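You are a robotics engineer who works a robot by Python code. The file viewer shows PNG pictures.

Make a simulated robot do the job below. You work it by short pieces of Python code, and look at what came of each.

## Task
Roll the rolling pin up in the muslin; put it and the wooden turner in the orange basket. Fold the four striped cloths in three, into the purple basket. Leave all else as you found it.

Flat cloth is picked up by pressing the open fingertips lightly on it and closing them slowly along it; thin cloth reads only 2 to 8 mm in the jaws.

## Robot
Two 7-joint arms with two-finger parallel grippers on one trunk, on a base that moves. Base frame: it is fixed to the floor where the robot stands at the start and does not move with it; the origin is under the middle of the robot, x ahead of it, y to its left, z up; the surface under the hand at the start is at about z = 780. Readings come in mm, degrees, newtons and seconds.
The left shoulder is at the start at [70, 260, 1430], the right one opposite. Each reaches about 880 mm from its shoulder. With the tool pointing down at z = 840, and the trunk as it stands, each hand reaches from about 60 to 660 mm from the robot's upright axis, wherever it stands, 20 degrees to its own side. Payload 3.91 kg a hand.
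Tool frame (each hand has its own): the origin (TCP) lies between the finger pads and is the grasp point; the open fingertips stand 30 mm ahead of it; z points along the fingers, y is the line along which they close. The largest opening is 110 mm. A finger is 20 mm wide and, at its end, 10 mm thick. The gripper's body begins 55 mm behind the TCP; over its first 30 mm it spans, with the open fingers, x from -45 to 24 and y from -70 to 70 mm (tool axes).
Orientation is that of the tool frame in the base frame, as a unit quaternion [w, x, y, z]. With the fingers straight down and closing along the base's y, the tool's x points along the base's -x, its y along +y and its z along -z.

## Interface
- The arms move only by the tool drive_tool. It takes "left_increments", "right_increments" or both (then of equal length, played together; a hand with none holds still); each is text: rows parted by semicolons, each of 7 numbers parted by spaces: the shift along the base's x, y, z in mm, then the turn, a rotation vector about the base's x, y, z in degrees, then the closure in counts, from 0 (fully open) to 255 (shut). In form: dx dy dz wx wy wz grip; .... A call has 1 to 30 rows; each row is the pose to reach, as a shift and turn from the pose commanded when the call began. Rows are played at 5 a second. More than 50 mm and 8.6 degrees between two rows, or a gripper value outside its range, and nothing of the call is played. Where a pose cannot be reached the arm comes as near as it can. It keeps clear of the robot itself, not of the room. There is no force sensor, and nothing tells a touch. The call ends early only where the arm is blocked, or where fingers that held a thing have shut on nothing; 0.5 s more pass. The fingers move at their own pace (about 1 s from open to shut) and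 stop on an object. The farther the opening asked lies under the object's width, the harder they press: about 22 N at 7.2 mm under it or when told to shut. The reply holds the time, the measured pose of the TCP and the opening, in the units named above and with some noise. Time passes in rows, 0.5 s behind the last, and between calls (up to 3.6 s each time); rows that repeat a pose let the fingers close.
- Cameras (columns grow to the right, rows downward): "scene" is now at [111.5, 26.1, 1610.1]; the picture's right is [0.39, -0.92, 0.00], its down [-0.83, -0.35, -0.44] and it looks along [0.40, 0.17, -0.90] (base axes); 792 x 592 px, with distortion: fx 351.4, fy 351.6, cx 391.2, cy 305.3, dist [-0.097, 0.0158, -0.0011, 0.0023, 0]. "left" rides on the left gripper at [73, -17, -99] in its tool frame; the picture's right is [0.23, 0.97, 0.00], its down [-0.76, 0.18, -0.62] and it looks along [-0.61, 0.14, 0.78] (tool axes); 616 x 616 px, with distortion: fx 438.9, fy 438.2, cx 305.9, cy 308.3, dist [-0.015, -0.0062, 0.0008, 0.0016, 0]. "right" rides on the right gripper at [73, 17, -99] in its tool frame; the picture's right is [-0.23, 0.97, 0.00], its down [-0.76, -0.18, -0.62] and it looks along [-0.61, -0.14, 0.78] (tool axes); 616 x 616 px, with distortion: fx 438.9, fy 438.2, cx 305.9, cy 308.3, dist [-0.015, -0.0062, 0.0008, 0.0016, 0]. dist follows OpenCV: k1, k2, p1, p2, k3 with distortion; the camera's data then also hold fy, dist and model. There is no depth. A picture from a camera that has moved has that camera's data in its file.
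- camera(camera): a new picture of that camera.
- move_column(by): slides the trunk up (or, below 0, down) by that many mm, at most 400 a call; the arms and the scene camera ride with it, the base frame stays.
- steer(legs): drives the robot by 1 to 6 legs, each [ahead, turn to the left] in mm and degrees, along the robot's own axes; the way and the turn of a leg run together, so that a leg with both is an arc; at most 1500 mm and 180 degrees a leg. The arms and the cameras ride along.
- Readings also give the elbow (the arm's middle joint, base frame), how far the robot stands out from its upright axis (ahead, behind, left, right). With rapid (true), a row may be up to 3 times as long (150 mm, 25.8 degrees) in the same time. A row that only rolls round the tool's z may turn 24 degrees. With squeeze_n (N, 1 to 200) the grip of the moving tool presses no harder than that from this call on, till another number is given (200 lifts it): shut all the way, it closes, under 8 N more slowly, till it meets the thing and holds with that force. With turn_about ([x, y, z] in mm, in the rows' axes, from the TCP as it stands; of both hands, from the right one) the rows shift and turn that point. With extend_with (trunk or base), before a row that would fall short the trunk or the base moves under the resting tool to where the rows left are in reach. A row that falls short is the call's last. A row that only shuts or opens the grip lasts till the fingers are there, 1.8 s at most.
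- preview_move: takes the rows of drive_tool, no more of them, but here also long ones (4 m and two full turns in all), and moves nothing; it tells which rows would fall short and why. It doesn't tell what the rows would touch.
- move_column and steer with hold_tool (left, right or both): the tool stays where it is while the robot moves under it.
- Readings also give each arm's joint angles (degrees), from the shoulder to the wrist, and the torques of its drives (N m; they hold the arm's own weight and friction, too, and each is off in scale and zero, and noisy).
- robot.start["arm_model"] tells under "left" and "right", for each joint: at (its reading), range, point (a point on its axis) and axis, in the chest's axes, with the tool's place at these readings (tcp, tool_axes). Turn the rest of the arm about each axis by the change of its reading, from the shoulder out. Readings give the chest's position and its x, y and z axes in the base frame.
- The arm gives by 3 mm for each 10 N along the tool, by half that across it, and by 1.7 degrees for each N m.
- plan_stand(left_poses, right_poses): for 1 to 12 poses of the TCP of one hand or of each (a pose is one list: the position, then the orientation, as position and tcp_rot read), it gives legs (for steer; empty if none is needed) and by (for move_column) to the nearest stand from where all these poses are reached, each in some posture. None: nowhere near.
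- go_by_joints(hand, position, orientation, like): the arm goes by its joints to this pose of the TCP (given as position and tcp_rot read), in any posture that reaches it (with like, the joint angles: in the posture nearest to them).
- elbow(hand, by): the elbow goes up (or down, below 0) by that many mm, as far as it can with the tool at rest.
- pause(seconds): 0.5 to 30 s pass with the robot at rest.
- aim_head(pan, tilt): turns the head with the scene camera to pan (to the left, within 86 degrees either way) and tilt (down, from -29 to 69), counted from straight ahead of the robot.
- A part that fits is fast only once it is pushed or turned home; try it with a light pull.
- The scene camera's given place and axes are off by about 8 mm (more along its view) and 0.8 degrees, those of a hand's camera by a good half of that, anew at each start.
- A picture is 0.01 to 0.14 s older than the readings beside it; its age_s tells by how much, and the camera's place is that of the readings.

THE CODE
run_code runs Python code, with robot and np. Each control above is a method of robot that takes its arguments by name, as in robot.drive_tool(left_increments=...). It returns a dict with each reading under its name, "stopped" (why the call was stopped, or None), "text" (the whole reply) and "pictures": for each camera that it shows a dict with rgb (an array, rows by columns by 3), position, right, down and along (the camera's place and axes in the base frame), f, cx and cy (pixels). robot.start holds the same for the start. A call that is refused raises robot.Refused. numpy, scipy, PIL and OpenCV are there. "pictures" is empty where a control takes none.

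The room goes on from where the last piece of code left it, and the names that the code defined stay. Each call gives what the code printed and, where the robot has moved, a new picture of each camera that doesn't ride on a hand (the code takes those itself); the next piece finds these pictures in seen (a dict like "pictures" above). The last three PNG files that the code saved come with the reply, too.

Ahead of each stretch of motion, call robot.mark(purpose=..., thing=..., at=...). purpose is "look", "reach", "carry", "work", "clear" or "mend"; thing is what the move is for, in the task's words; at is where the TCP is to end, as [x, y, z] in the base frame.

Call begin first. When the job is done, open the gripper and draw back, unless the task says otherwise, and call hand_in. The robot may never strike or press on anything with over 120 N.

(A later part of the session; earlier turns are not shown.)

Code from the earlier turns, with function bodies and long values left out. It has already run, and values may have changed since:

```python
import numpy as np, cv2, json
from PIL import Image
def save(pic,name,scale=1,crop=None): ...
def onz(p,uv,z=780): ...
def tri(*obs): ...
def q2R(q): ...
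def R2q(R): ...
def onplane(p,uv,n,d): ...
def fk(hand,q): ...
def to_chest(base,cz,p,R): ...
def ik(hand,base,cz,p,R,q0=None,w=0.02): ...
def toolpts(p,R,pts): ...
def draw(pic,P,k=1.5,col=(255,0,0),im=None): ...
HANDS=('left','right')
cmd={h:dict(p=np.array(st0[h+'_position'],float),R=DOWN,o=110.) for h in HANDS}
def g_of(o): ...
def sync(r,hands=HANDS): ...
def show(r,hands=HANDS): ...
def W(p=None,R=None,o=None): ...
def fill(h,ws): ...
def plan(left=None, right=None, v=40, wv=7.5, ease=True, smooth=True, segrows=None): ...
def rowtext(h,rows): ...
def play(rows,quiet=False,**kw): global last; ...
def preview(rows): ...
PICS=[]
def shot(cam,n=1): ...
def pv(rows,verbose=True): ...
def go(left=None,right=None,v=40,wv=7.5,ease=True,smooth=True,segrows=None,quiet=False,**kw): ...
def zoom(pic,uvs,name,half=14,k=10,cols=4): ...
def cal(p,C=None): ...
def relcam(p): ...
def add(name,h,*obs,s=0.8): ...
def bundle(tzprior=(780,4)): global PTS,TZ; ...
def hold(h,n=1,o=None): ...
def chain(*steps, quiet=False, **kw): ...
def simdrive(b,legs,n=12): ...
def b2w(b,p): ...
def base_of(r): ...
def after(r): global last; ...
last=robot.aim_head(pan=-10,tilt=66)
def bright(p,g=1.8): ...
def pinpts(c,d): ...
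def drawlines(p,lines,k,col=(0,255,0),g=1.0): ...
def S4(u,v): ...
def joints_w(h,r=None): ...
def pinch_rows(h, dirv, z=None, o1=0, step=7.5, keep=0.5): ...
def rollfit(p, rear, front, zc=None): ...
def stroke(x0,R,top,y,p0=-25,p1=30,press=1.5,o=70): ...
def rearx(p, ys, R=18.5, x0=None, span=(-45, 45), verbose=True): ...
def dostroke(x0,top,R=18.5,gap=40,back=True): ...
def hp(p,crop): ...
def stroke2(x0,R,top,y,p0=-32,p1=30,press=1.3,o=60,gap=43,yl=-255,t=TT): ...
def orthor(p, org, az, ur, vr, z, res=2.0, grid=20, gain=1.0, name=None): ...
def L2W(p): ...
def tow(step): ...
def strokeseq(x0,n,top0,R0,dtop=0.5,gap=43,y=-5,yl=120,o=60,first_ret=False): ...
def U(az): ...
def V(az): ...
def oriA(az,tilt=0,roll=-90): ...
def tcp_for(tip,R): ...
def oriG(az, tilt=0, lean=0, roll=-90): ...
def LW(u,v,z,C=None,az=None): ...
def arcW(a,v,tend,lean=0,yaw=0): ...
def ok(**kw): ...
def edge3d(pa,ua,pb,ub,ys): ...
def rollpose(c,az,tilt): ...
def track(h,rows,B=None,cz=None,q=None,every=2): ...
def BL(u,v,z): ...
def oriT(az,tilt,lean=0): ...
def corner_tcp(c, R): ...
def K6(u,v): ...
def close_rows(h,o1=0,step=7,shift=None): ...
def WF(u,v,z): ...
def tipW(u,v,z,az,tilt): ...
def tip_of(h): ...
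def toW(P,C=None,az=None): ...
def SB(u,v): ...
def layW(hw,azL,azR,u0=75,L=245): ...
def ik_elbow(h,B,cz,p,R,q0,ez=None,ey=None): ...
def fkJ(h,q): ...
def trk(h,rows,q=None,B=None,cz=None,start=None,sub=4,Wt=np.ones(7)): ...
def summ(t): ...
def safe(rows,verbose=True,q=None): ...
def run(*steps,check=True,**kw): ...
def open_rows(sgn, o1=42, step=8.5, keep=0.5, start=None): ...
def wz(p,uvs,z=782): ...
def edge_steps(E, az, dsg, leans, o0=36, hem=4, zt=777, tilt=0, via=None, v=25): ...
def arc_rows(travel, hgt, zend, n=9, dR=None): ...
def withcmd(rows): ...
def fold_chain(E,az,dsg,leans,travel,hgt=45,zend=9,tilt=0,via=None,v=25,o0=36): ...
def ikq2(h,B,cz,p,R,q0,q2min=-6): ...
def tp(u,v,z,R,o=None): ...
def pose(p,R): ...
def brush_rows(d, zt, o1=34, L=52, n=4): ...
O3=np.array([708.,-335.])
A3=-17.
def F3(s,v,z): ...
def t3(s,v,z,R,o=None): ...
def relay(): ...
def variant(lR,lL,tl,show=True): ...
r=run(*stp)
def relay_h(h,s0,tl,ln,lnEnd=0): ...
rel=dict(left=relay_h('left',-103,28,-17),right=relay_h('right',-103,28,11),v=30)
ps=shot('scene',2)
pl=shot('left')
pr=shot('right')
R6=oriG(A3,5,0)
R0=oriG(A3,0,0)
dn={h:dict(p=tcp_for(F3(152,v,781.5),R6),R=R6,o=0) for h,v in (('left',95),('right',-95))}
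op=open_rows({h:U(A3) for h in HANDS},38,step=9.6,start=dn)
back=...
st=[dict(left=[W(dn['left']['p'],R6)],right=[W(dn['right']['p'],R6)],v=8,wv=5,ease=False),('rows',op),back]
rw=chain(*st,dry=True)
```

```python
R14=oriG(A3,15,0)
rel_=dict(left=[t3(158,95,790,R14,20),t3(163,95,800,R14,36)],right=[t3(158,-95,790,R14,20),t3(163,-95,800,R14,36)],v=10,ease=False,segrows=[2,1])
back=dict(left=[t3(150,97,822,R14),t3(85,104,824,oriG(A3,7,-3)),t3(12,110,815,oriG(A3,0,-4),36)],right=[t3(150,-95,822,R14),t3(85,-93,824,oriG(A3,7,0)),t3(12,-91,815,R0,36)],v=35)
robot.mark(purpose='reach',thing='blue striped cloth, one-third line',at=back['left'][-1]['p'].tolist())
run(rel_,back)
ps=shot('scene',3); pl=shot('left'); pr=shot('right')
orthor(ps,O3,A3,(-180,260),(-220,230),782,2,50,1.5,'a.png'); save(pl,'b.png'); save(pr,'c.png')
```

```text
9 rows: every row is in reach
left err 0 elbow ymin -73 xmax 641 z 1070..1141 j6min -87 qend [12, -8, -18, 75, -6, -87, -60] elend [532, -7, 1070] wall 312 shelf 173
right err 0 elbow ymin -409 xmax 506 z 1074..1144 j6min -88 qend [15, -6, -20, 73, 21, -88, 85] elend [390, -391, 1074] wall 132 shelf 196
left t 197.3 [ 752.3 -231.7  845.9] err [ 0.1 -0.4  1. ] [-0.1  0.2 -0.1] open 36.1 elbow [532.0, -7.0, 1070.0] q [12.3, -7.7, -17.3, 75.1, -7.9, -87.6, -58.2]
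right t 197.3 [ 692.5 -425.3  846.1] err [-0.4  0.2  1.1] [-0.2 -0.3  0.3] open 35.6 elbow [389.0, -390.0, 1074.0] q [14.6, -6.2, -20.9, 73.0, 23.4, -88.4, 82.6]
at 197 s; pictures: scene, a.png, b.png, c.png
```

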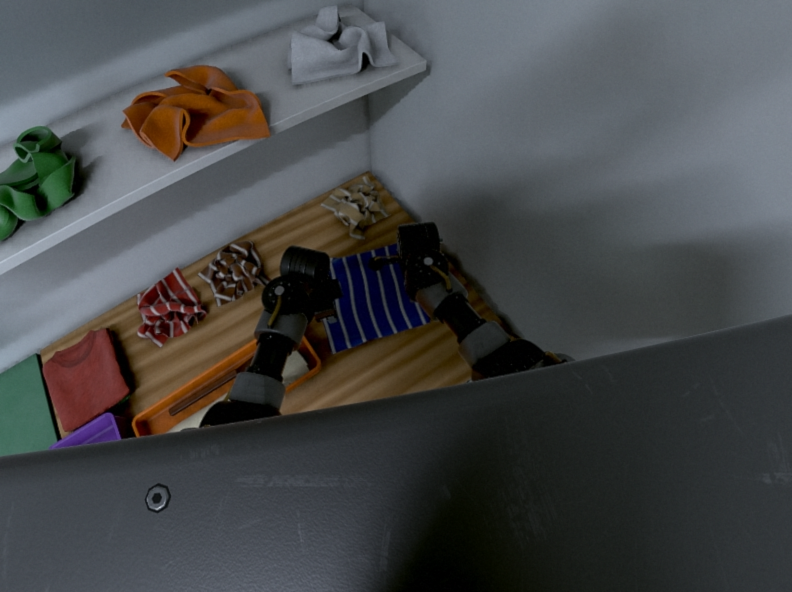

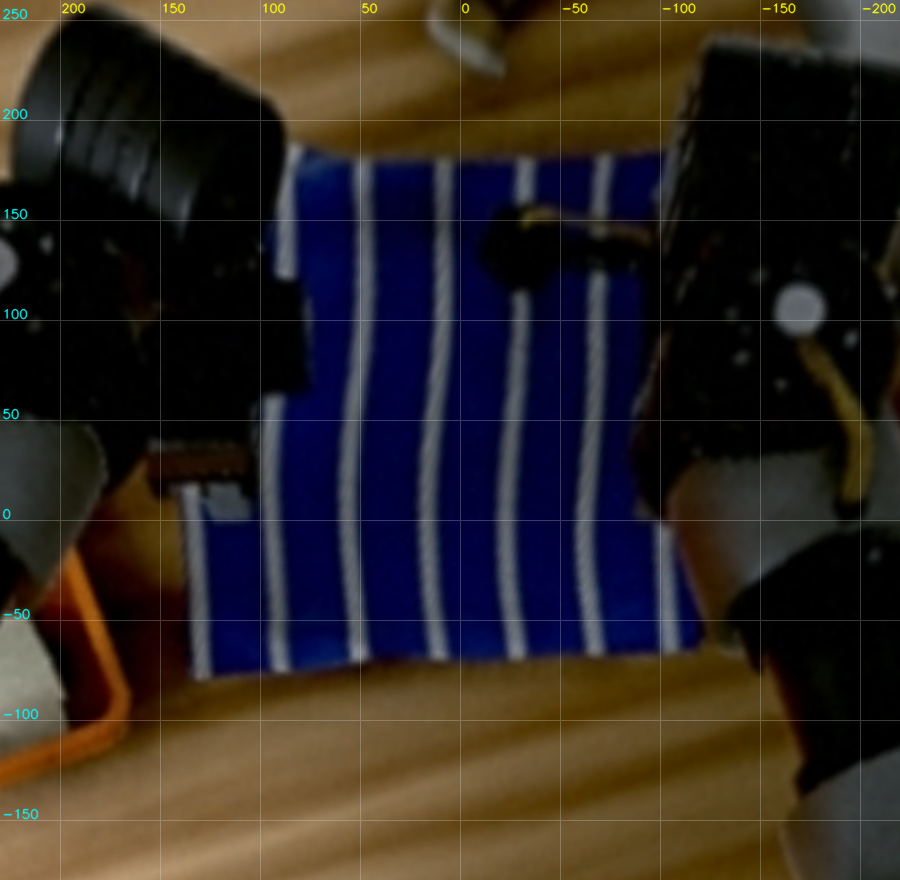

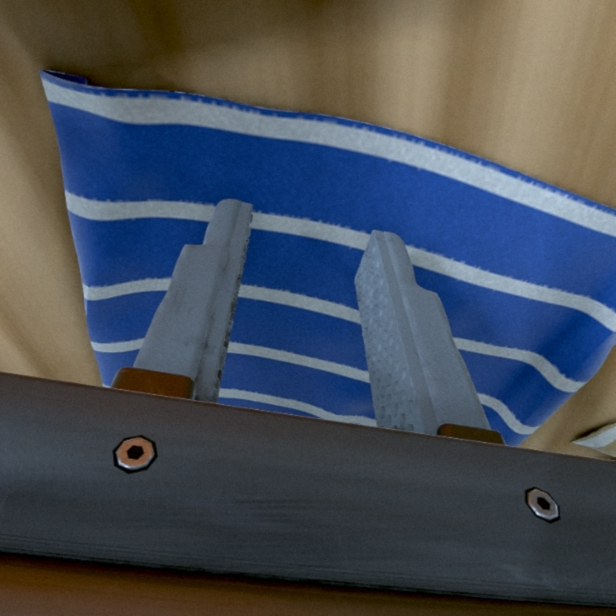

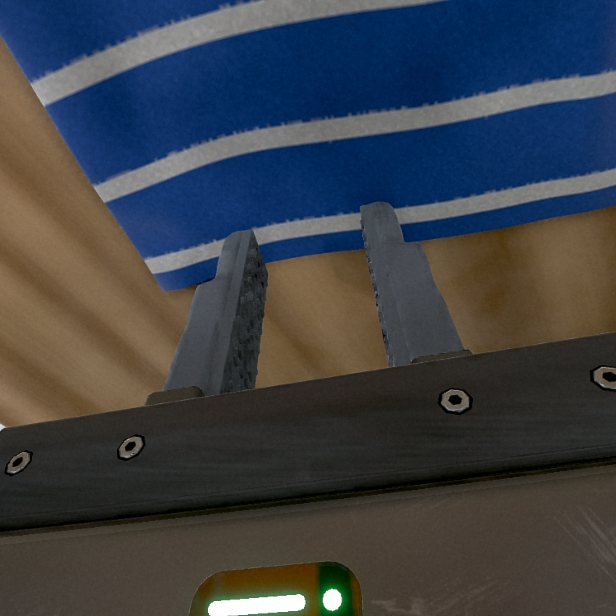

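```python
def w3(p,uvs,z=782): return toW(onz(cal(p),np.array(uvs,float),z),O3,A3).round(0)[:,:2].tolist()
print('L',w3(pl,[(42,70),(88,78),(66,200),(84,292),(94,348),(200,96),(340,118),(480,155),(615,208)],783))
print('R',w3(pr,[(166,291),(150,265),(100,192),(38,92),(200,286),(300,257),(500,228),(615,208)],783))
a=orthor(pl,O3,A3,(-110,200),(40,180),783,3,20,1.2); b_=orthor(pr,O3,A3,(-110,200),(-150,0),783,3,20,1.4)
Image.fromarray(np.hstack([a,b_])).save('a.png')
save(bright(pl,1.5),'b.png',4,(20,40,180,200)); save(bright(pr,1.6),'c.png',4,(80,170,280,320))
```

```text
L [[-79.0, 132.0], [-65.0, 133.0], [-78.0, 86.0], [-76.0, 39.0], [-76.0, -0.0], [-30.0, 135.0], [16.0, 139.0], [66.0, 138.0], [125.0, 131.0]]
R [[-63.0, -121.0], [-64.0, -106.0], [-68.0, -69.0], [-71.0, -30.0], [-46.0, -122.0], [3.0, -117.0], [89.0, -122.0], [136.0, -123.0]]
at 197 s; pictures: a.png, b.png, c.png
```

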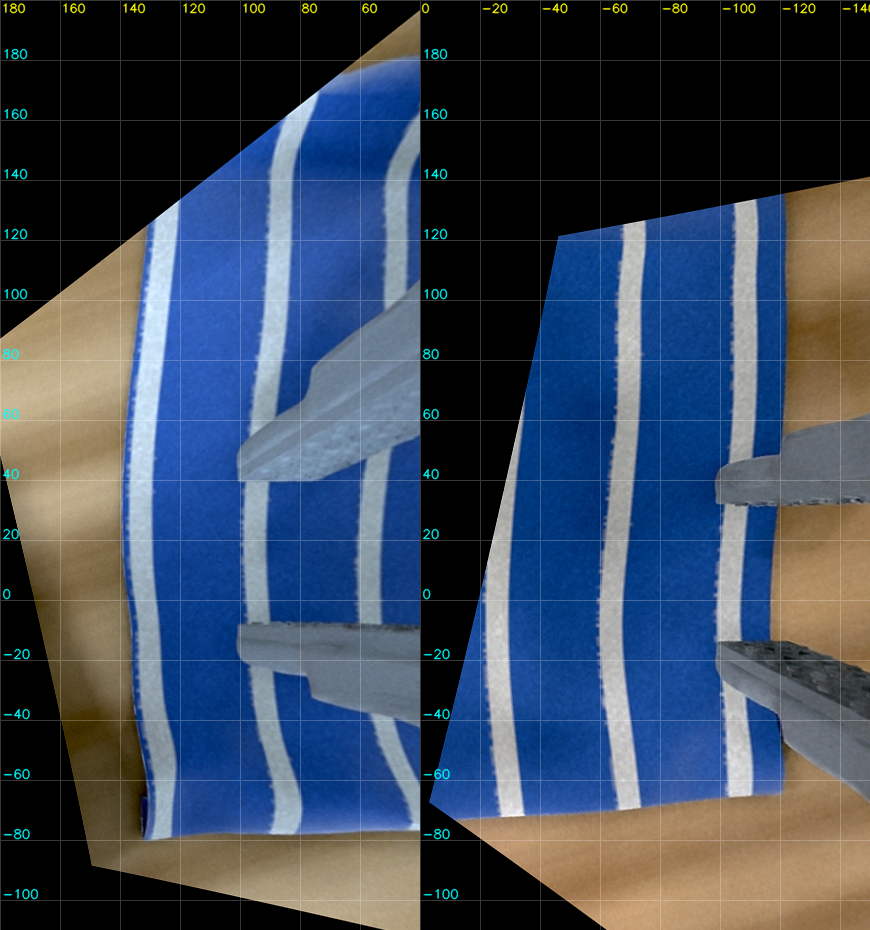

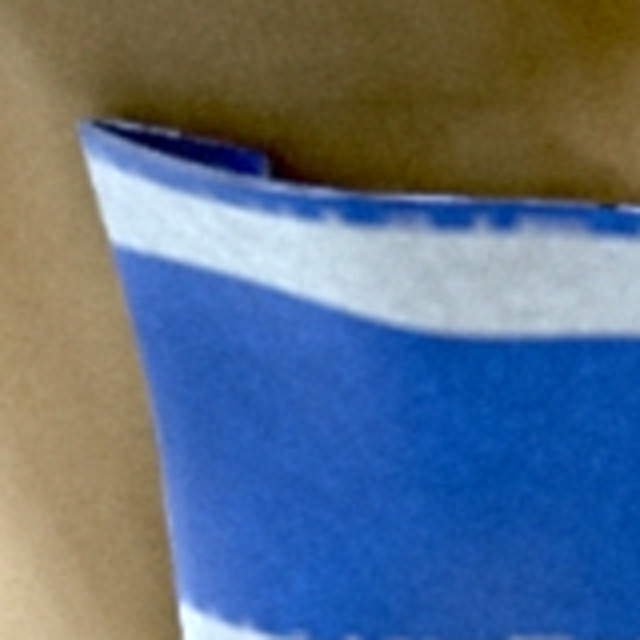

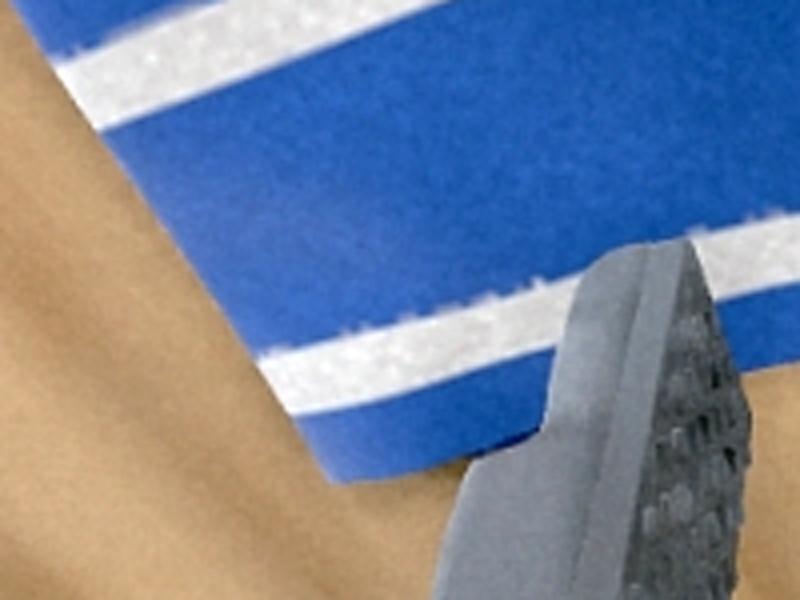

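```python
PB=np.array([625.,387.]); PA=90.5
def FB(s,v,z): return LW(s,v,z,PB,PA)
def tB(s,v,z,R,o=None): return W(tcp_for(FB(s,v,z),R),R,o)
def bpath(h,hw=103,ln=0,tl=(32,28,24,20),daz=0):
    v=hw if h=='left' else -hw
    return [tB(s,v,z,oriG(PA+daz,t,ln)) for (s,z),t in zip(((-50,1060),(-50,973),(50,872),(-34,790)),tl)]
b,cz=base_of(last)
for Hd in (50,56,62,68):
  for h,lns in (('left',(-20,-10,0)),('right',(-10,0,10))):
    for ln in lns:
        P=bpath(h,ln=ln); B=(b[0],b[1],Hd)
        q0,e0,el=ikq2(h,B,cz,P[0]['p'],P[0]['R'],[20,5,-40,115,0,-95,-60] if h=='left' else [15,0,-20,115,20,-95,70],-8)
        sv=dict(cmd[h]); cmd[h]=dict(p=P[0]['p'],R=P[0]['R'],o=0); rw=plan(**{h:P[1:]},v=25,smooth=False); cmd[h]=sv
        t=trk(h,rw[h],q=q0,B=B); print(Hd,h,ln,e0,q0.tolist(),summ(t),'q2min %.0f'%min(x['q'][1] for x in t))
```

```text
50 left -20 0 [26, 19, -53, 123, 0, -104, -1] err 0 elbow ymin 208 xmax 169 z 1067..1106 j6min -102 qend [12, 12, -42, 79, 1, -57, -9] elend [157, 208, 1067] q2min 12
50 left -10 9 [29, 15, -54, 117, 0, -112, -1] err 0 elbow ymin 218 xmax 208 z 1073..1112 j6min -113 qend [16, 9, -46, 75, 3, -68, -8] elend [190, 218, 1073] q2min 9
50 left 0 45 [31, 13, -55, 110, 0, -112, -1] err 63 elbow ymin 229 xmax 229 z 1086..1107 j6min -112 qend [22, 6, -50, 68, -1, -77, -1] elend [229, 229, 1086] q2min 6
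50 right -10 0 [33, -8, -10, 87, -63, -85, 129] err 40 elbow ymin -56 xmax 690 z 1130..1232 j6min -83 qend [40, -15, -24, 16, 1, -39, 79] elend [617, 29, 1172] q2min -17
50 right 0 32 [37, -8, -33, 87, 81, -105, 8] err 86 elbow ymin -6 xmax 662 z 1129..1232 j6min -89 qend [43, -11, -4, 14, -2, -43, 65] elend [657, 19, 1177] q2min -22
50 right 10 43 [37, -8, -27, 86, 81, -112, 2] err 182 elbow ymin -19 xmax 646 z 1121..1173 j6min -103 qend [39, -12, 12, 24, -6, -53, 47] elend [646, 8, 1161] q2min -19
56 left -20 0 [29, 14, -58, 118, 4, -101, -6] err 0 elbow ymin 185 xmax 164 z 1068..1110 j6min -100 qend [14, 6, -43, 73, 1, -55, -15] elend [164, 185, 1068] q2min 6
56 left -10 0 [33, 10, -59, 112, 3, -112, -4] err 0 elbow ymin 200 xmax 202 z 1079..1119 j6min -110 qend [19, 4, -49, 68, 4, -66, -12] elend [196, 200, 1079] q2min 4
56 left 0 34 [34, 7, -59, 104, 0, -112, -3] err 89 elbow ymin 208 xmax 246 z 1093..1116 j6min -114 qend [25, -1, -52, 60, 4, -74, -9] elend [235, 208, 1093] q2min -1
56 right -10 0 [24, -6, -18, 99, 15, -91, 63] err 0 elbow ymin -47 xmax 610 z 1090..1182 j6min -89 qend [32, -11, -13, 37, 9, -47, 66] elend [603, 15, 1130] q2min -15
56 right 0 4 [34, -8, -22, 89, 81, -101, 2] err 0 elbow ymin 21 xmax 627 z 1130..1220 j6min -97 qend [37, -16, 18, 30, 15, -47, 35] elend [602, 46, 1156] q2min -22
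56 right 10 8 [36, -8, -15, 84, 81, -111, -5] err 71 elbow ymin 31 xmax 664 z 1137..1236 j6min -106 qend [46, -10, 21, 12, 0, -47, 44] elend [664, 56, 1187] q2min -22
62 left -20 0 [31, 9, -61, 113, 7, -99, -12] err 0 elbow ymin 166 xmax 173 z 1073..1112 j6min -97 qend [17, 0, -45, 67, 1, -53, -20] elend [173, 166, 1073] q2min 0
62 left -10 0 [35, 5, -63, 107, 5, -109, -8] err 0 elbow ymin 183 xmax 204 z 1087..1125 j6min -108 qend [22, -2, -51, 61, 4, -63, -15] elend [204, 183, 1087] q2min -2
62 left 0 22 [37, 1, -62, 99, 0, -112, -5] err 49 elbow ymin 200 xmax 243 z 1109..1145 j6min -114 qend [29, -6, -57, 52, -2, -71, -5] elend [243, 200, 1109] q2min -6
62 right -10 0 [21, -2, -14, 105, 17, -93, 63] err 0 elbow ymin -45 xmax 611 z 1079..1142 j6min -92 qend [25, -7, -8, 49, 10, -53, 64] elend [596, 5, 1103] q2min -10
62 right 0 0 [25, -8, -7, 101, 43, -99, 29] err 0 elbow ymin 4 xmax 585 z 1101..1175 j6min -98 qend [32, -16, 25, 44, 19, -53, 27] elend [572, 51, 1132] q2min -20
62 right 10 0 [30, -8, -3, 95, 61, -108, 8] err 0 elbow ymin 31 xmax 624 z 1120..1209 j6min -107 qend [40, -15, 42, 34, 23, -55, 12] elend [608, 78, 1160] q2min -22
68 left -20 0 [33, 3, -64, 108, 11, -96, -18] err 0 elbow ymin 147 xmax 185 z 1082..1114 j6min -95 qend [19, -6, -45, 60, 2, -51, -26] elend [185, 147, 1082] q2min -6
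68 left -10 0 [37, -1, -66, 102, 8, -106, -13] err 0 elbow ymin 166 xmax 215 z 1100..1131 j6min -105 qend [24, -8, -53, 53, 4, -60, -19] elend [215, 166, 1100] q2min -8
68 left 0 8 [38, -6, -64, 94, 0, -112, -7] err 0 elbow ymin 180 xmax 258 z 1125..1144 j6min -112 qend [31, -14, -59, 41, 1, -66, -10] elend [258, 180, 1128] q2min -14
68 right -10 0 [18, 2, -10, 111, 19, -95, 62] err 0 elbow ymin -41 xmax 618 z 1070..1117 j6min -94 qend [20, -5, -2, 58, 12, -56, 61] elend [588, 2, 1086] q2min -7
68 right 0 0 [21, -8, 5, 109, 25, -101, 40] err 0 elbow ymin 5 xmax 573 z 1086..1139 j6min -99 qend [25, -12, 23, 55, 14, -59, 35] elend [564, 40, 1105] q2min -14
68 right 10 0 [26, -8, 9, 103, 43, -109, 19] err 0 elbow ymin 37 xmax 588 z 1103..1177 j6min -108 qend [35, -14, 44, 47, 23, -62, 10] elend [579, 85, 1137] q2min -18
at 197 s; pictures: none, as the robot has not moved
```

```python
def line_steps(P,az,leans,o0=34,zt=777,via=None,v=16):
    Rs={h:oriG(az,0,leans[h]) for h in P}; T={}
    for h in P:
        c=np.array(P[h],float); c[2]=0; T[h]=tcp_for(c,Rs[h]); T[h][2]=corner_tcp([0,0,zt],Rs[h])[2]
    n=int(np.ceil(o0/7.0))
    pr_={h:[dict(p=T[h],R=Rs[h],o=o0*(1-i/n)) for i in range(1,n+1)] for h in P}
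    a={h:(via[h] if via else [])+[W(T[h]+[0,0,14],Rs[h],o0),W(T[h],Rs[h],o0)] for h in P}
    return [dict(v=v,wv=8.3,**a),('rows',pr_),('wait',2)]
def carry_step(P,az0,C=(736,-350),azc=4,z=1060,lL=-18,lR=-10,tl=32,v=40):
    hw=np.linalg.norm((np.array(P['left'])-P['right'])[:2])/2; C0=(np.array(P['left'])+P['right'])[:2]/2; out={}
    for h,sg,ln in (('left',1,lL),('right',-1,lR)):
        ws=[]
        for f,zz,t in ((0.06,815,3),(0.5,930,tl*0.6),(1,z,tl)):
            a=az0+(azc-az0)*f; c=C0+(np.array(C)-C0)*f; R=oriG(a,t,ln*t/tl); ws.append(W(tcp_for(LW(0,sg*hw,zz,c,a),R),R))
        out[h]=ws
    return dict(v=v,**out)
P3={'left':F3(0,113,0),'right':F3(-2,-93,0)}
sl=line_steps(P3,A3+0,{'left':-2,'right':0})
cs=carry_step(P3,A3-0.5)
rw=chain(*sl,cs,dry=True); print(safe(rw))
```

```text
20 rows: every row is in reach
left err 0 elbow ymin -3 xmax 646 z 1056..1101 j6min -105 qend [26, 15, -61, 126, -1, -105, -4] elend [646, 91, 1101] wall 370 shelf 203
right err 0 elbow ymin -493 xmax 387 z 1063..1083 j6min -98 qend [19, 10, -37, 117, 24, -98, 81] elend [375, -493, 1083] wall 108 shelf 231
True
at 197 s; pictures: scene
```

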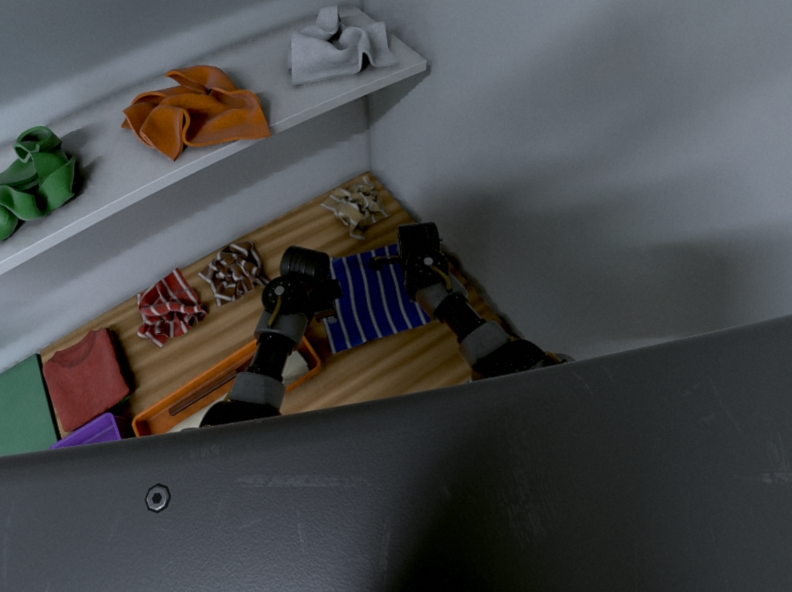

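```python
cs=carry_step(P3,A3-0.5,lR=-7)
robot.mark(purpose='reach',thing='blue striped cloth, one-third line',at=sl[1][1]['left'][-1]['p'].tolist())
r=run(*sl)
assert min(r['left_opening'],r['right_opening'])>1.0
pl0=shot('left'); pr0=shot('right')
robot.mark(purpose='work',thing='blue striped cloth, first fold',at=cs['left'][-1]['p'].tolist())
run(cs)
ps=shot('scene',2); pl=shot('left'); pr=shot('right'); save(bright(ps,1.5),'a.png',2,(150,80,600,420))
Image.fromarray(np.hstack([bright(pl0,1.2),bright(pr0,1.3)])).save('b.png'); Image.fromarray(np.hstack([bright(pl,1.2),bright(pr,1.3)])).save('c.png')
```

```text
11 rows: every row is in reach
left err 0 elbow ymin -3 xmax 536 z 1068..1069 j6min -87 qend [12, -6, -22, 68, -6, -81, -56] elend [536, 1, 1069] wall 370 shelf 209
right err 0 elbow ymin -388 xmax 387 z 1071..1073 j6min -88 qend [13, -8, -17, 67, 22, -81, 82] elend [384, -380, 1072] wall 167 shelf 249
!! t: 200.2
left_position: [742.8, -227.0, 811.9]
left_tcp_rot: [0.01, 0.803, 0.595, -0.014]
left_opening: 6.5
left_joint angles: [12.7, -6.1, -21.7, 69.1, -6.3, -82.1, -55.7]
left_joint torques: [17.04, -4.41, 0.84, 4.76, -0.02, 0.59, -0.15]
left_elbow: [537.0, -0.0, 1069.0]
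right_position: [679.9, -423.6, 811.4]
right_tcp_rot: [0.001, 0.803, 0.596, 0.001]
right_opening: 7.8
right_joint angles: [13.3, -7.5, -17.8, 67.8, 22.1, -82.1, 81.4]
right_joint torques: [11.06, -3.78, -0.39, 6.35, 0.12, 0.47, 0.16]
right_elbow: [384.0, -380.0, 1072.0]
left joints allow a turn about the tool's z of: [260.0, -30.0]
right joints allow a turn about the tool's z of: [10.0, -360.0]
trunk travel left (down, up): [-939.0, 1.0]
robot x, y, heading: [286.7, -125.5, -22.3]
stands out: [530.0, 280.0, 320.0, 320.0]
chest position: [290.5, -123.5, 1429.0]
chest axes: [[0.9242, -0.3818, 0.0001], [0.3818, 0.9242, -0.0001], [-0.0001, 0.0001, 1.0]]
head pan, tilt: [-10.1, 65.9]
stopped in row 8 (right hand): the held thing left the tool; the commanded pose is now the measured one
Traceback (most recent call last):
  File "code118", line 3, in <module>
    r=run(*sl)
  File "code83", line 14, in run
    return play(rows,**kw)
  File "code7", line 66, in play
    print('!!',r['text']); sync(r,list(part)); raise RuntimeError('move fell short')
                                               ^^^^^^^^^^^^^^^^^^^^^^^^^^^^^^^^^^^^^
RuntimeError: move fell short
at 200 s; pictures: scene
```

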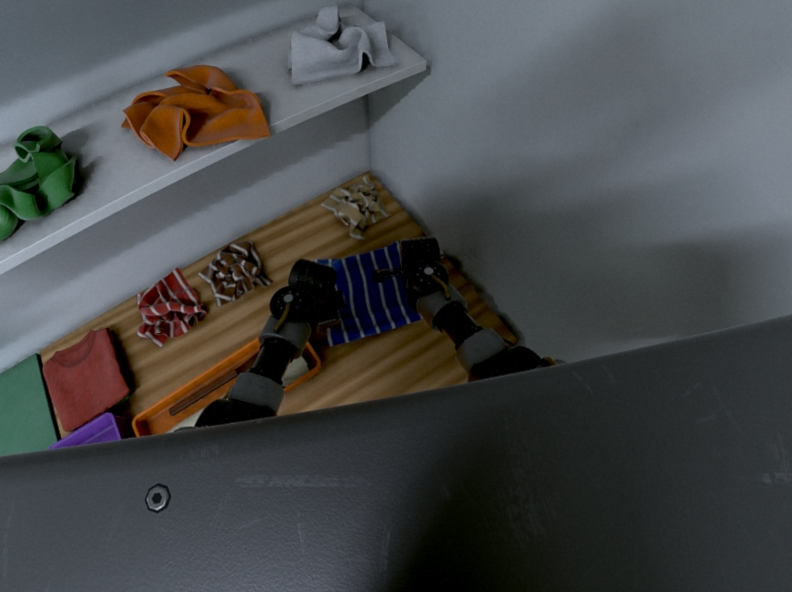

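```python
pl0=shot('left'); pr0=shot('right'); Image.fromarray(np.hstack([bright(pl0,1.2),bright(pr0,1.3)])).save('b.png'); print(cmd)
```

```text
{'left': {'p': array([ 742.8, -227. ,  811.9]), 'R': Rotation.from_matrix(array([[ 2.90941119e-01,  9.56682314e-01, -1.05932161e-02],
                            [ 9.56121826e-01, -2.91133286e-01, -3.27484912e-02],
                            [-3.44139401e-02, -6.00522455e-04, -9.99407485e-01]])), 'o': 0.0}, 'right': {'p': array([ 679.9, -423.6,  811.4]), 'R': Rotation.from_matrix(array([[ 2.89585181e-01,  9.57148157e-01,  2.79792446e-03],
                            [ 9.57152157e-01, -2.89585181e-01, -4.13988822e-04],
                            [ 4.13988822e-04,  2.79792446e-03, -9.99996000e-01]])), 'o': 0.0}}
at 200 s; pictures: b.png
```

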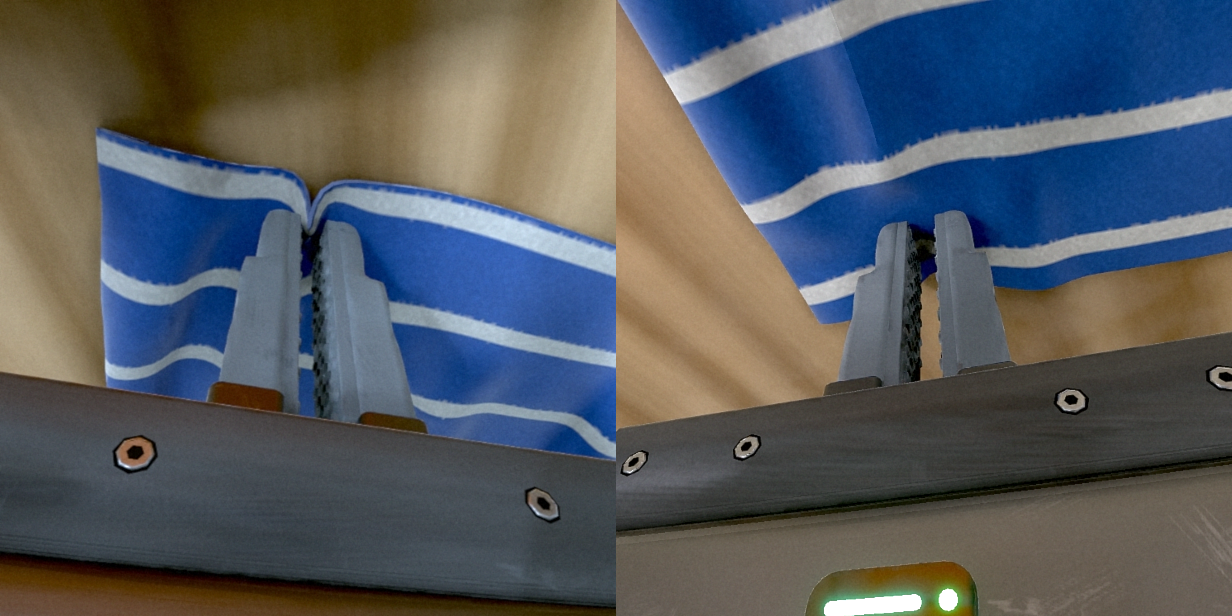

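```python
robot.mark(purpose='reach',thing='blue striped cloth, one-third line',at=cmd['left']['p'].tolist())
r=play({h:[dict(p=cmd[h]['p']+[0,0,-2],R=cmd[h]['R'],o=0)]*2 for h in HANDS})
assert min(r['left_opening'],r['right_opening'])>1.0
robot.mark(purpose='work',thing='blue striped cloth, first fold',at=cs['left'][-1]['p'].tolist())
run(cs)
ps=shot('scene',2); pl=shot('left'); pr=shot('right'); save(bright(ps,1.5),'a.png',2,(150,80,600,420))
Image.fromarray(np.hstack([bright(pl,1.2),bright(pr,1.3)])).save('c.png')
```

```text
left t 200.9 [ 742.5 -227.2  811.8] err [-0.3 -0.2  1.9] [-0.  -0.2  0.1] open 2.0 elbow [537.0, -0.0, 1070.0] q [12.8, -6.1, -21.8, 68.8, -6.3, -81.9, -55.6]
right t 200.9 [ 679.7 -423.2  811.2] err [-0.2  0.4  1.8] [-0.2  0.  -0. ] open 0.0 elbow [385.0, -380.0, 1072.0] q [13.3, -7.6, -17.8, 67.6, 22.1, -81.9, 81.5]
Traceback (most recent call last):
  File "code120", line 3, in <module>
    assert min(r['left_opening'],r['right_opening'])>1.0
           ^^^^^^^^^^^^^^^^^^^^^^^^^^^^^^^^^^^^^^^^^^^^^
AssertionError
at 201 s; pictures: scene
```

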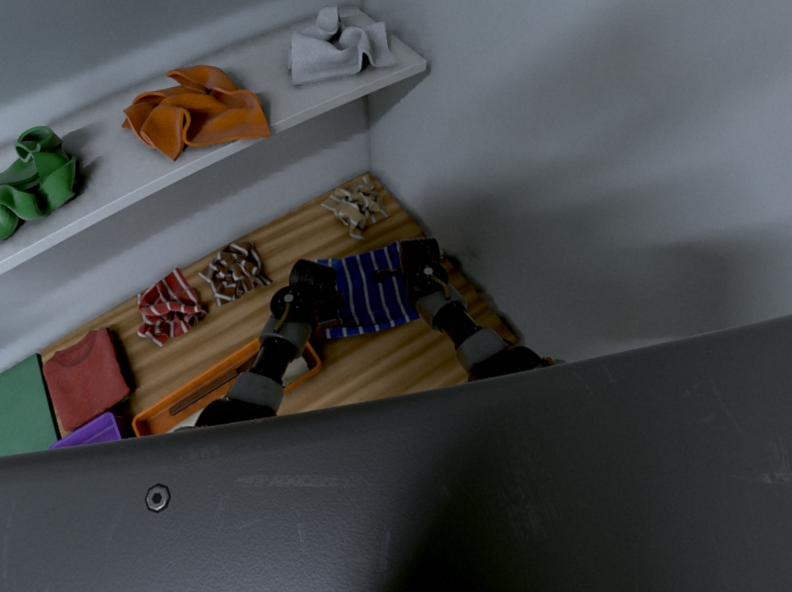

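```python
pl=shot('left'); pr=shot('right',3); Image.fromarray(np.hstack([bright(pl,1.2),bright(pr,1.3)])).save('b.png'); save(bright(pr,1.8),'c.png',4,(200,130,420,330))
ps=shot('scene',3); orthor(ps,O3,A3,(-180,260),(-220,230),782,2,50,1.8,'a.png')
```

```text
at 201 s; pictures: b.png, c.png, a.png
```

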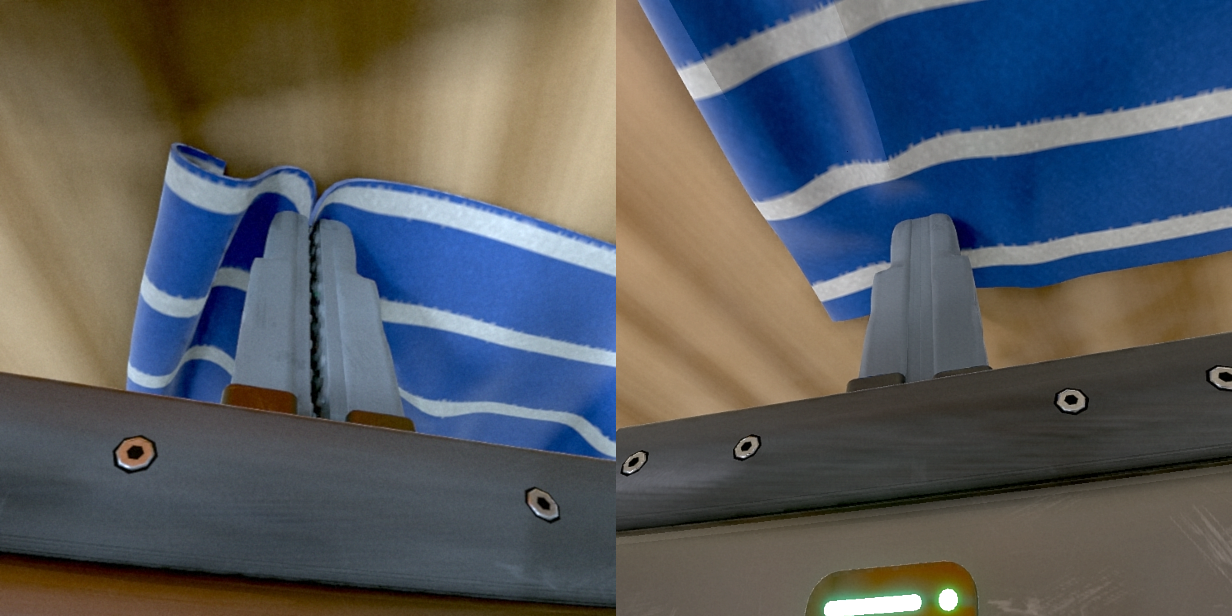

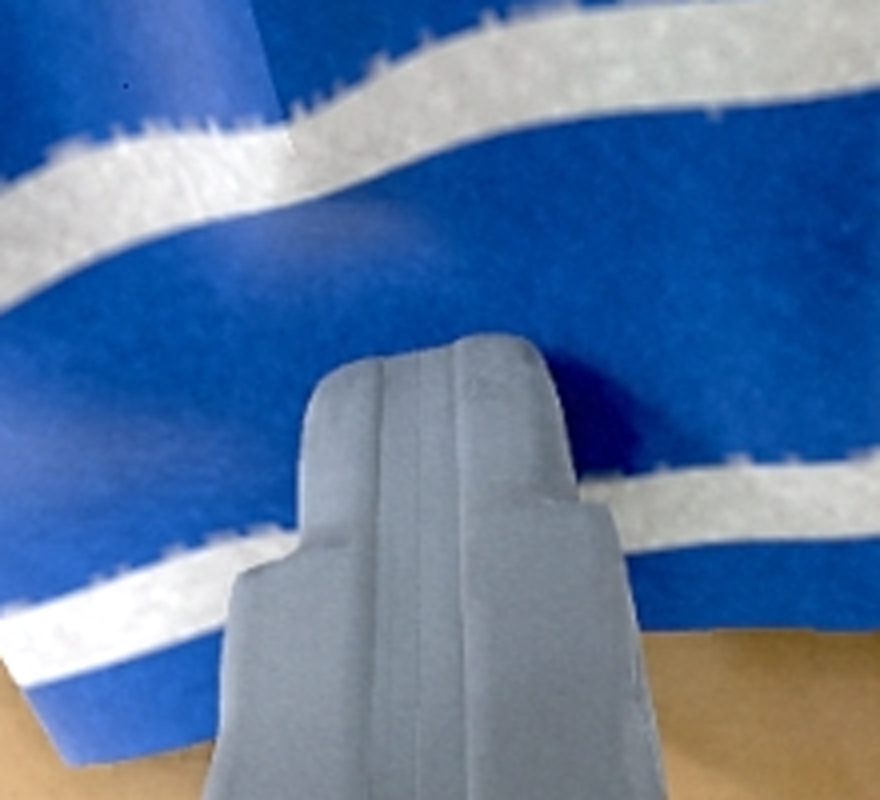

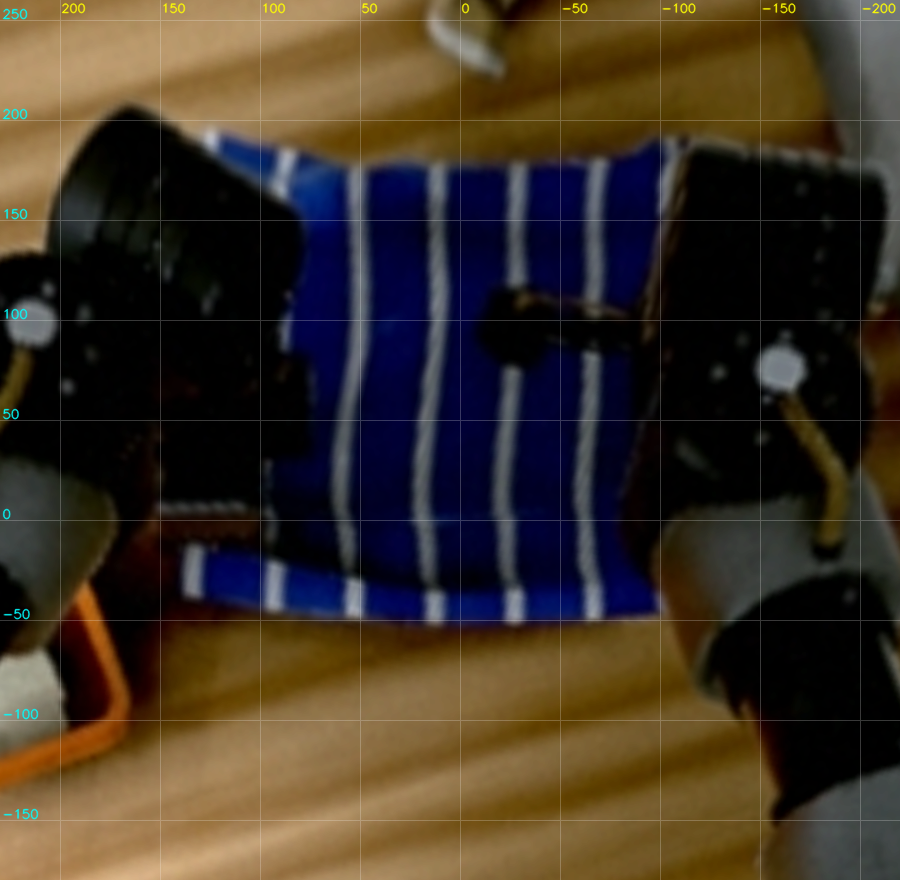

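```python
print(w3(pr,[(217,321),(203,295),(150,212),(70,82),(255,316),(360,287),(440,289),(520,270),(612,256)],783))
prev=[p for p in PICS if p['cam']=='right'][-3]
a=orthor(prev,O3,A3,(-100,140),(-150,-20),783,4,20,1.5); b_=orthor(pr,O3,A3,(-100,140),(-150,-20),783,4,20,1.5)
Image.fromarray(np.hstack([a,b_])).save('a.png')
```

```text
[[-44.0, -119.0], [-44.0, -106.0], [-49.0, -69.0], [-53.0, -28.0], [-28.0, -120.0], [14.0, -115.0], [42.0, -123.0], [71.0, -121.0], [103.0, -122.0]]
at 201 s; pictures: a.png
```

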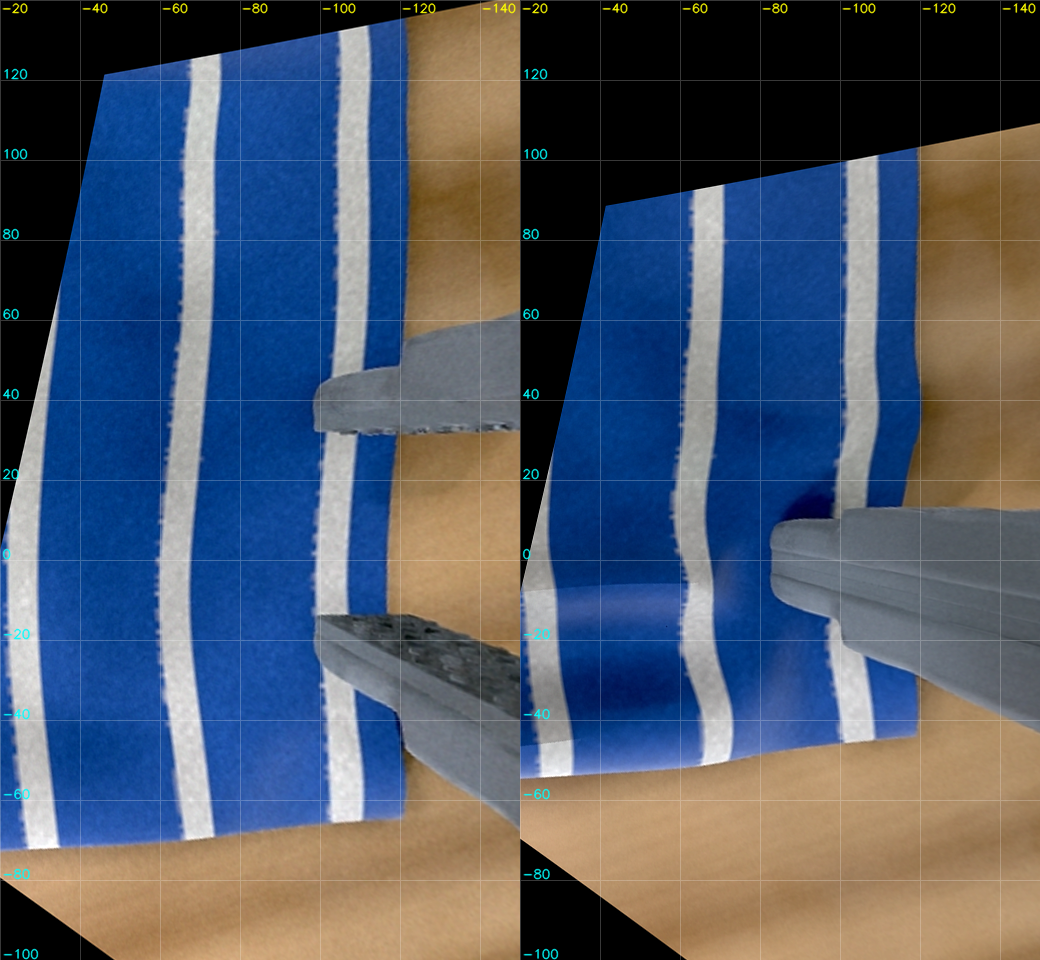

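```python
P3={'left':F3(0,113,0),'right':F3(21,-94,0)}
sl=line_steps({'right':P3['right']},A3,{'right':0},o0=36,zt=776.5,via={'right':[W(cmd['right']['p']+[0,0,12],None,8)]},v=14)
sl[0]['segrows']=[1,2,1.5]
robot.mark(purpose='mend',thing='blue striped cloth, one-third line',at=sl[1][1]['right'][-1]['p'].tolist())
try: r=run(*sl)
except RuntimeError as e: print(e)
pr=shot('right',2); save(bright(pr,1.5),'c.png')
```

```text
14 rows: every row is in reach
right err 0 elbow ymin -384 xmax 410 z 1072..1083 j6min -84 qend [17, -9, -15, 61, 20, -79, 82] elend [410, -382, 1083] wall 160 shelf 255
right t 209.0 [ 700.8 -429.9  811. ] err [0.2 1.1 4.5] [-0.3  0.   0.2] open 6.5 elbow [407.0, -387.0, 1080.0] q [17.1, -7.9, -16.4, 62.3, 17.1, -80.5, 85.4]
at 209 s; pictures: scene, c.png
```

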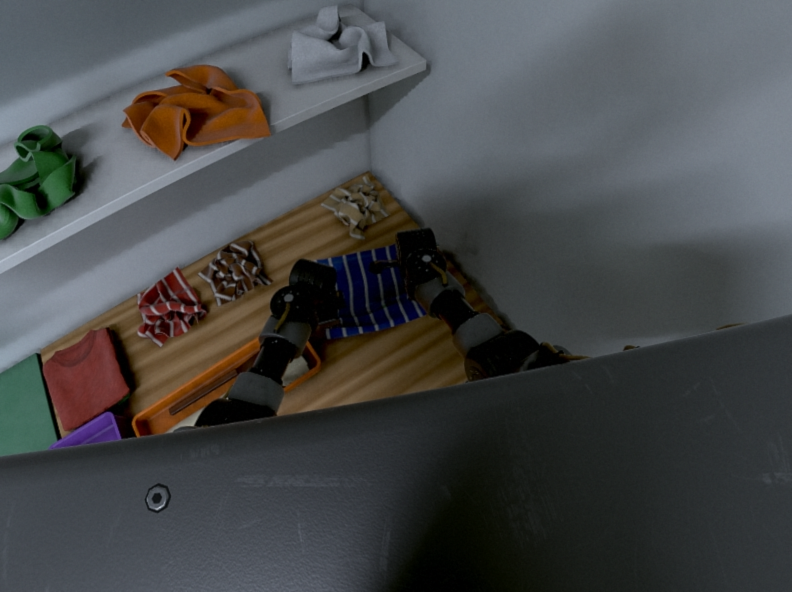

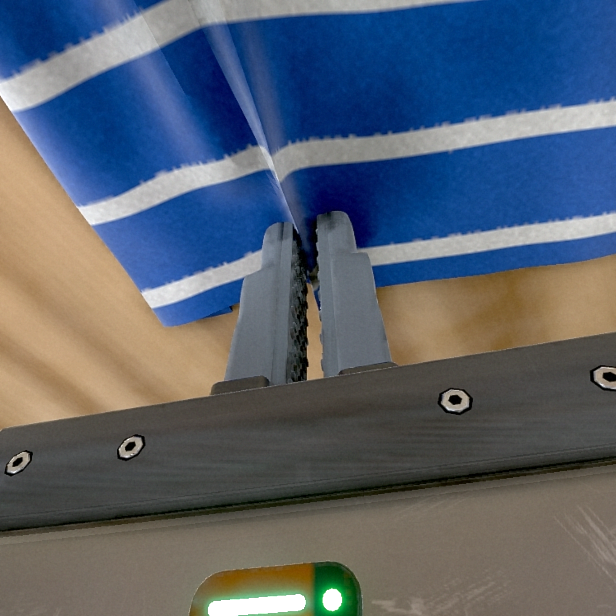

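```python
robot.mark(purpose='work',thing='blue striped cloth, first fold',at=cs['left'][-1]['p'].tolist())
try: r=play({h:[dict(p=np.r_[cmd[h]['p'][:2],z],R=cmd[h]['R'],o=0) for z in (810.5,814)] for h in HANDS})
except RuntimeError as e: print(e); r=last
assert min(r['left_opening'],r['right_opening'])>1.0
cs=carry_step({'left':F3(0,113,0),'right':F3(0,-93,0)},A3+3,lR=-7)
cs['left']=cs['left'][1:]; cs['right']=cs['right'][1:]
run(cs)
ps=shot('scene',2); pl=shot('left'); pr=shot('right'); save(bright(ps,1.5),'a.png',2,(150,80,600,420))
Image.fromarray(np.hstack([bright(pl,1.2),bright(pr,1.3)])).save('c.png')
```

```text
left t 210.1 [ 741.8 -226.7  813.5] err [-1.   0.3 -0.5] [0. 0. 0.] open 2.0 elbow [535.0, 1.0, 1068.0] q [12.4, -6.1, -21.7, 69.9, -6.4, -82.6, -55.6]
right t 210.1 [ 700.1 -431.1  813.4] err [-0.5 -0.1 -0.6] [-0.3  0.   0.2] open 2.5 elbow [404.0, -388.0, 1079.0] q [16.7, -7.7, -16.7, 63.6, 17.4, -81.4, 85.3]
8 rows: every row is in reach
left err 0 elbow ymin 10 xmax 647 z 1055..1101 j6min -105 qend [26, 15, -62, 126, 0, -105, -5] elend [647, 91, 1101] wall 374 shelf 207
right err 0 elbow ymin -449 xmax 392 z 1062..1074 j6min -98 qend [16, 3, -26, 117, 17, -98, 76] elend [371, -448, 1071] wall 152 shelf 230
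left t 214.6 [ 713.  -238.5 1083.9] err [-0.1  0.6 -0.3] [-0.2 -0.1  0.2] open 2.0 elbow [763.0, -132.0, 1435.0] q [93.7, -9.5, -126.3, 124.4, -83.6, -45.2, 163.8]
right t 214.6 [ 726.5 -450.3 1084.8] err [-0.7 -0.1 -0.5] [-0.2 -0.  -0.1] open 2.3 elbow [370.0, -449.0, 1072.0] q [15.4, 3.6, -25.8, 117.2, 16.7, -97.9, 76.7]
at 215 s; pictures: scene, a.png, c.png
```

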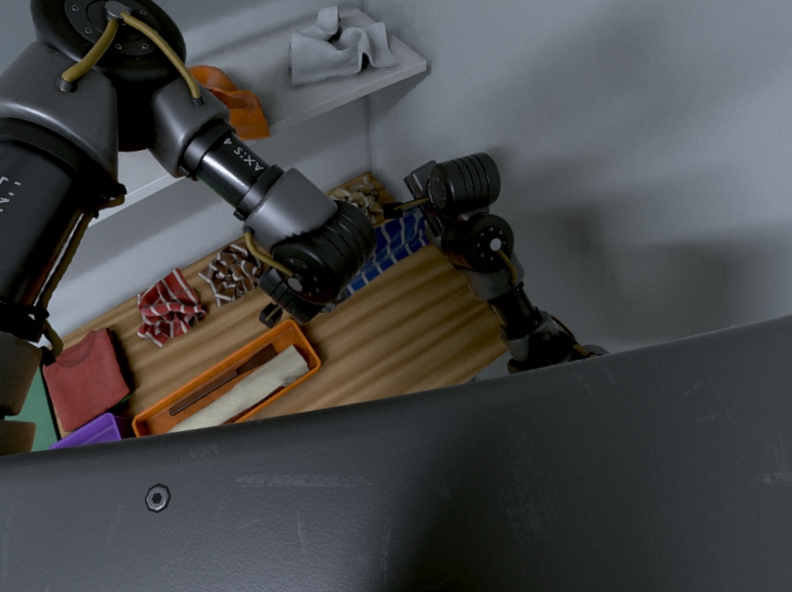

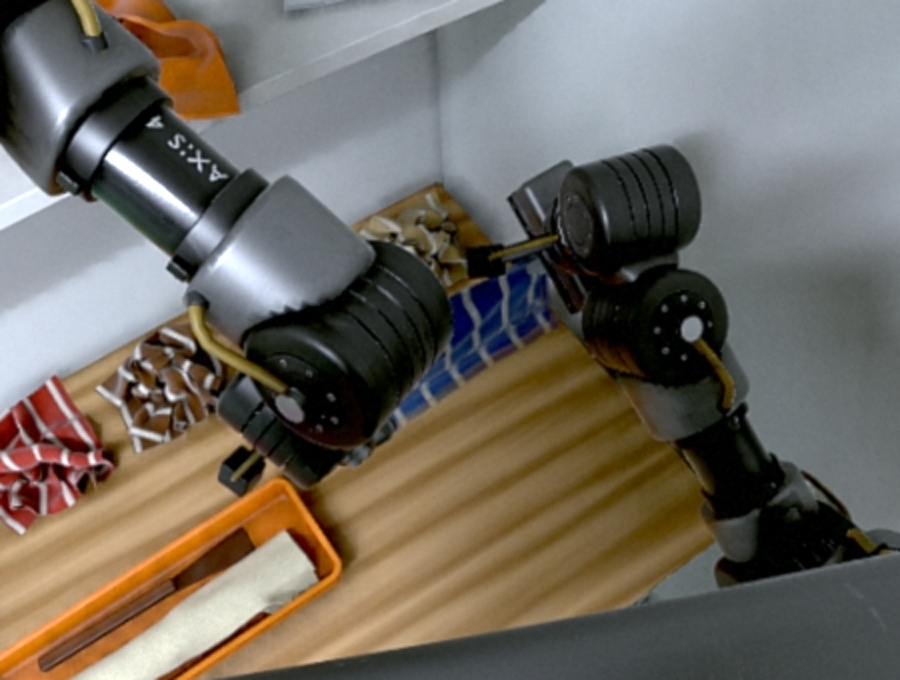

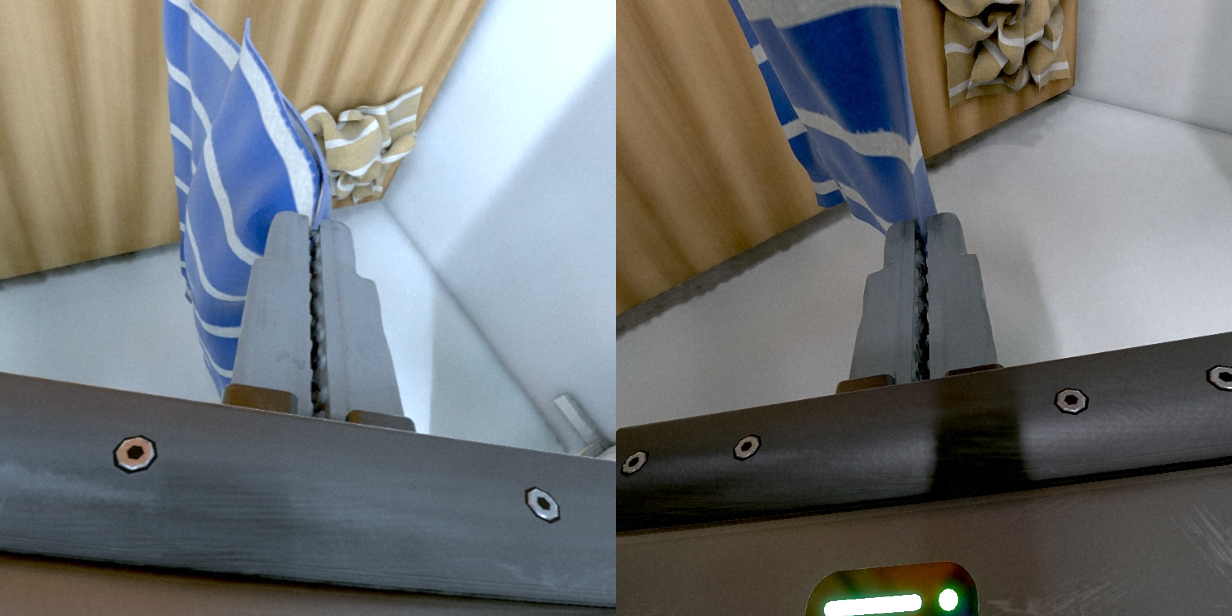

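```python
sc=[p for p in PICS if p['cam']=='scene']
pa=sc[-2]; pb=sc[-1]
Image.fromarray(np.vstack([cv2.resize(bright(p,1.4)[0:190,100:460],None,fx=2.5,fy=2.5,interpolation=cv2.INTER_CUBIC) for p in (pa,pb)])).save('a.png')
p0=PICS[2]; p1=PICS[52]
save(bright(p0,1.3),'b.png',2,(330,0,792,200)); save(bright(p1,1.5),'c.png',2,(0,0,560,200))
r=robot.preview_move(left_increments='0 0 0 0 0 0 255'); print(r.keys())
```

```text
dict_keys(['stopped', 'text', 'every row is in reach', 'pictures'])
at 216 s; pictures: scene, a.png, b.png, c.png
```

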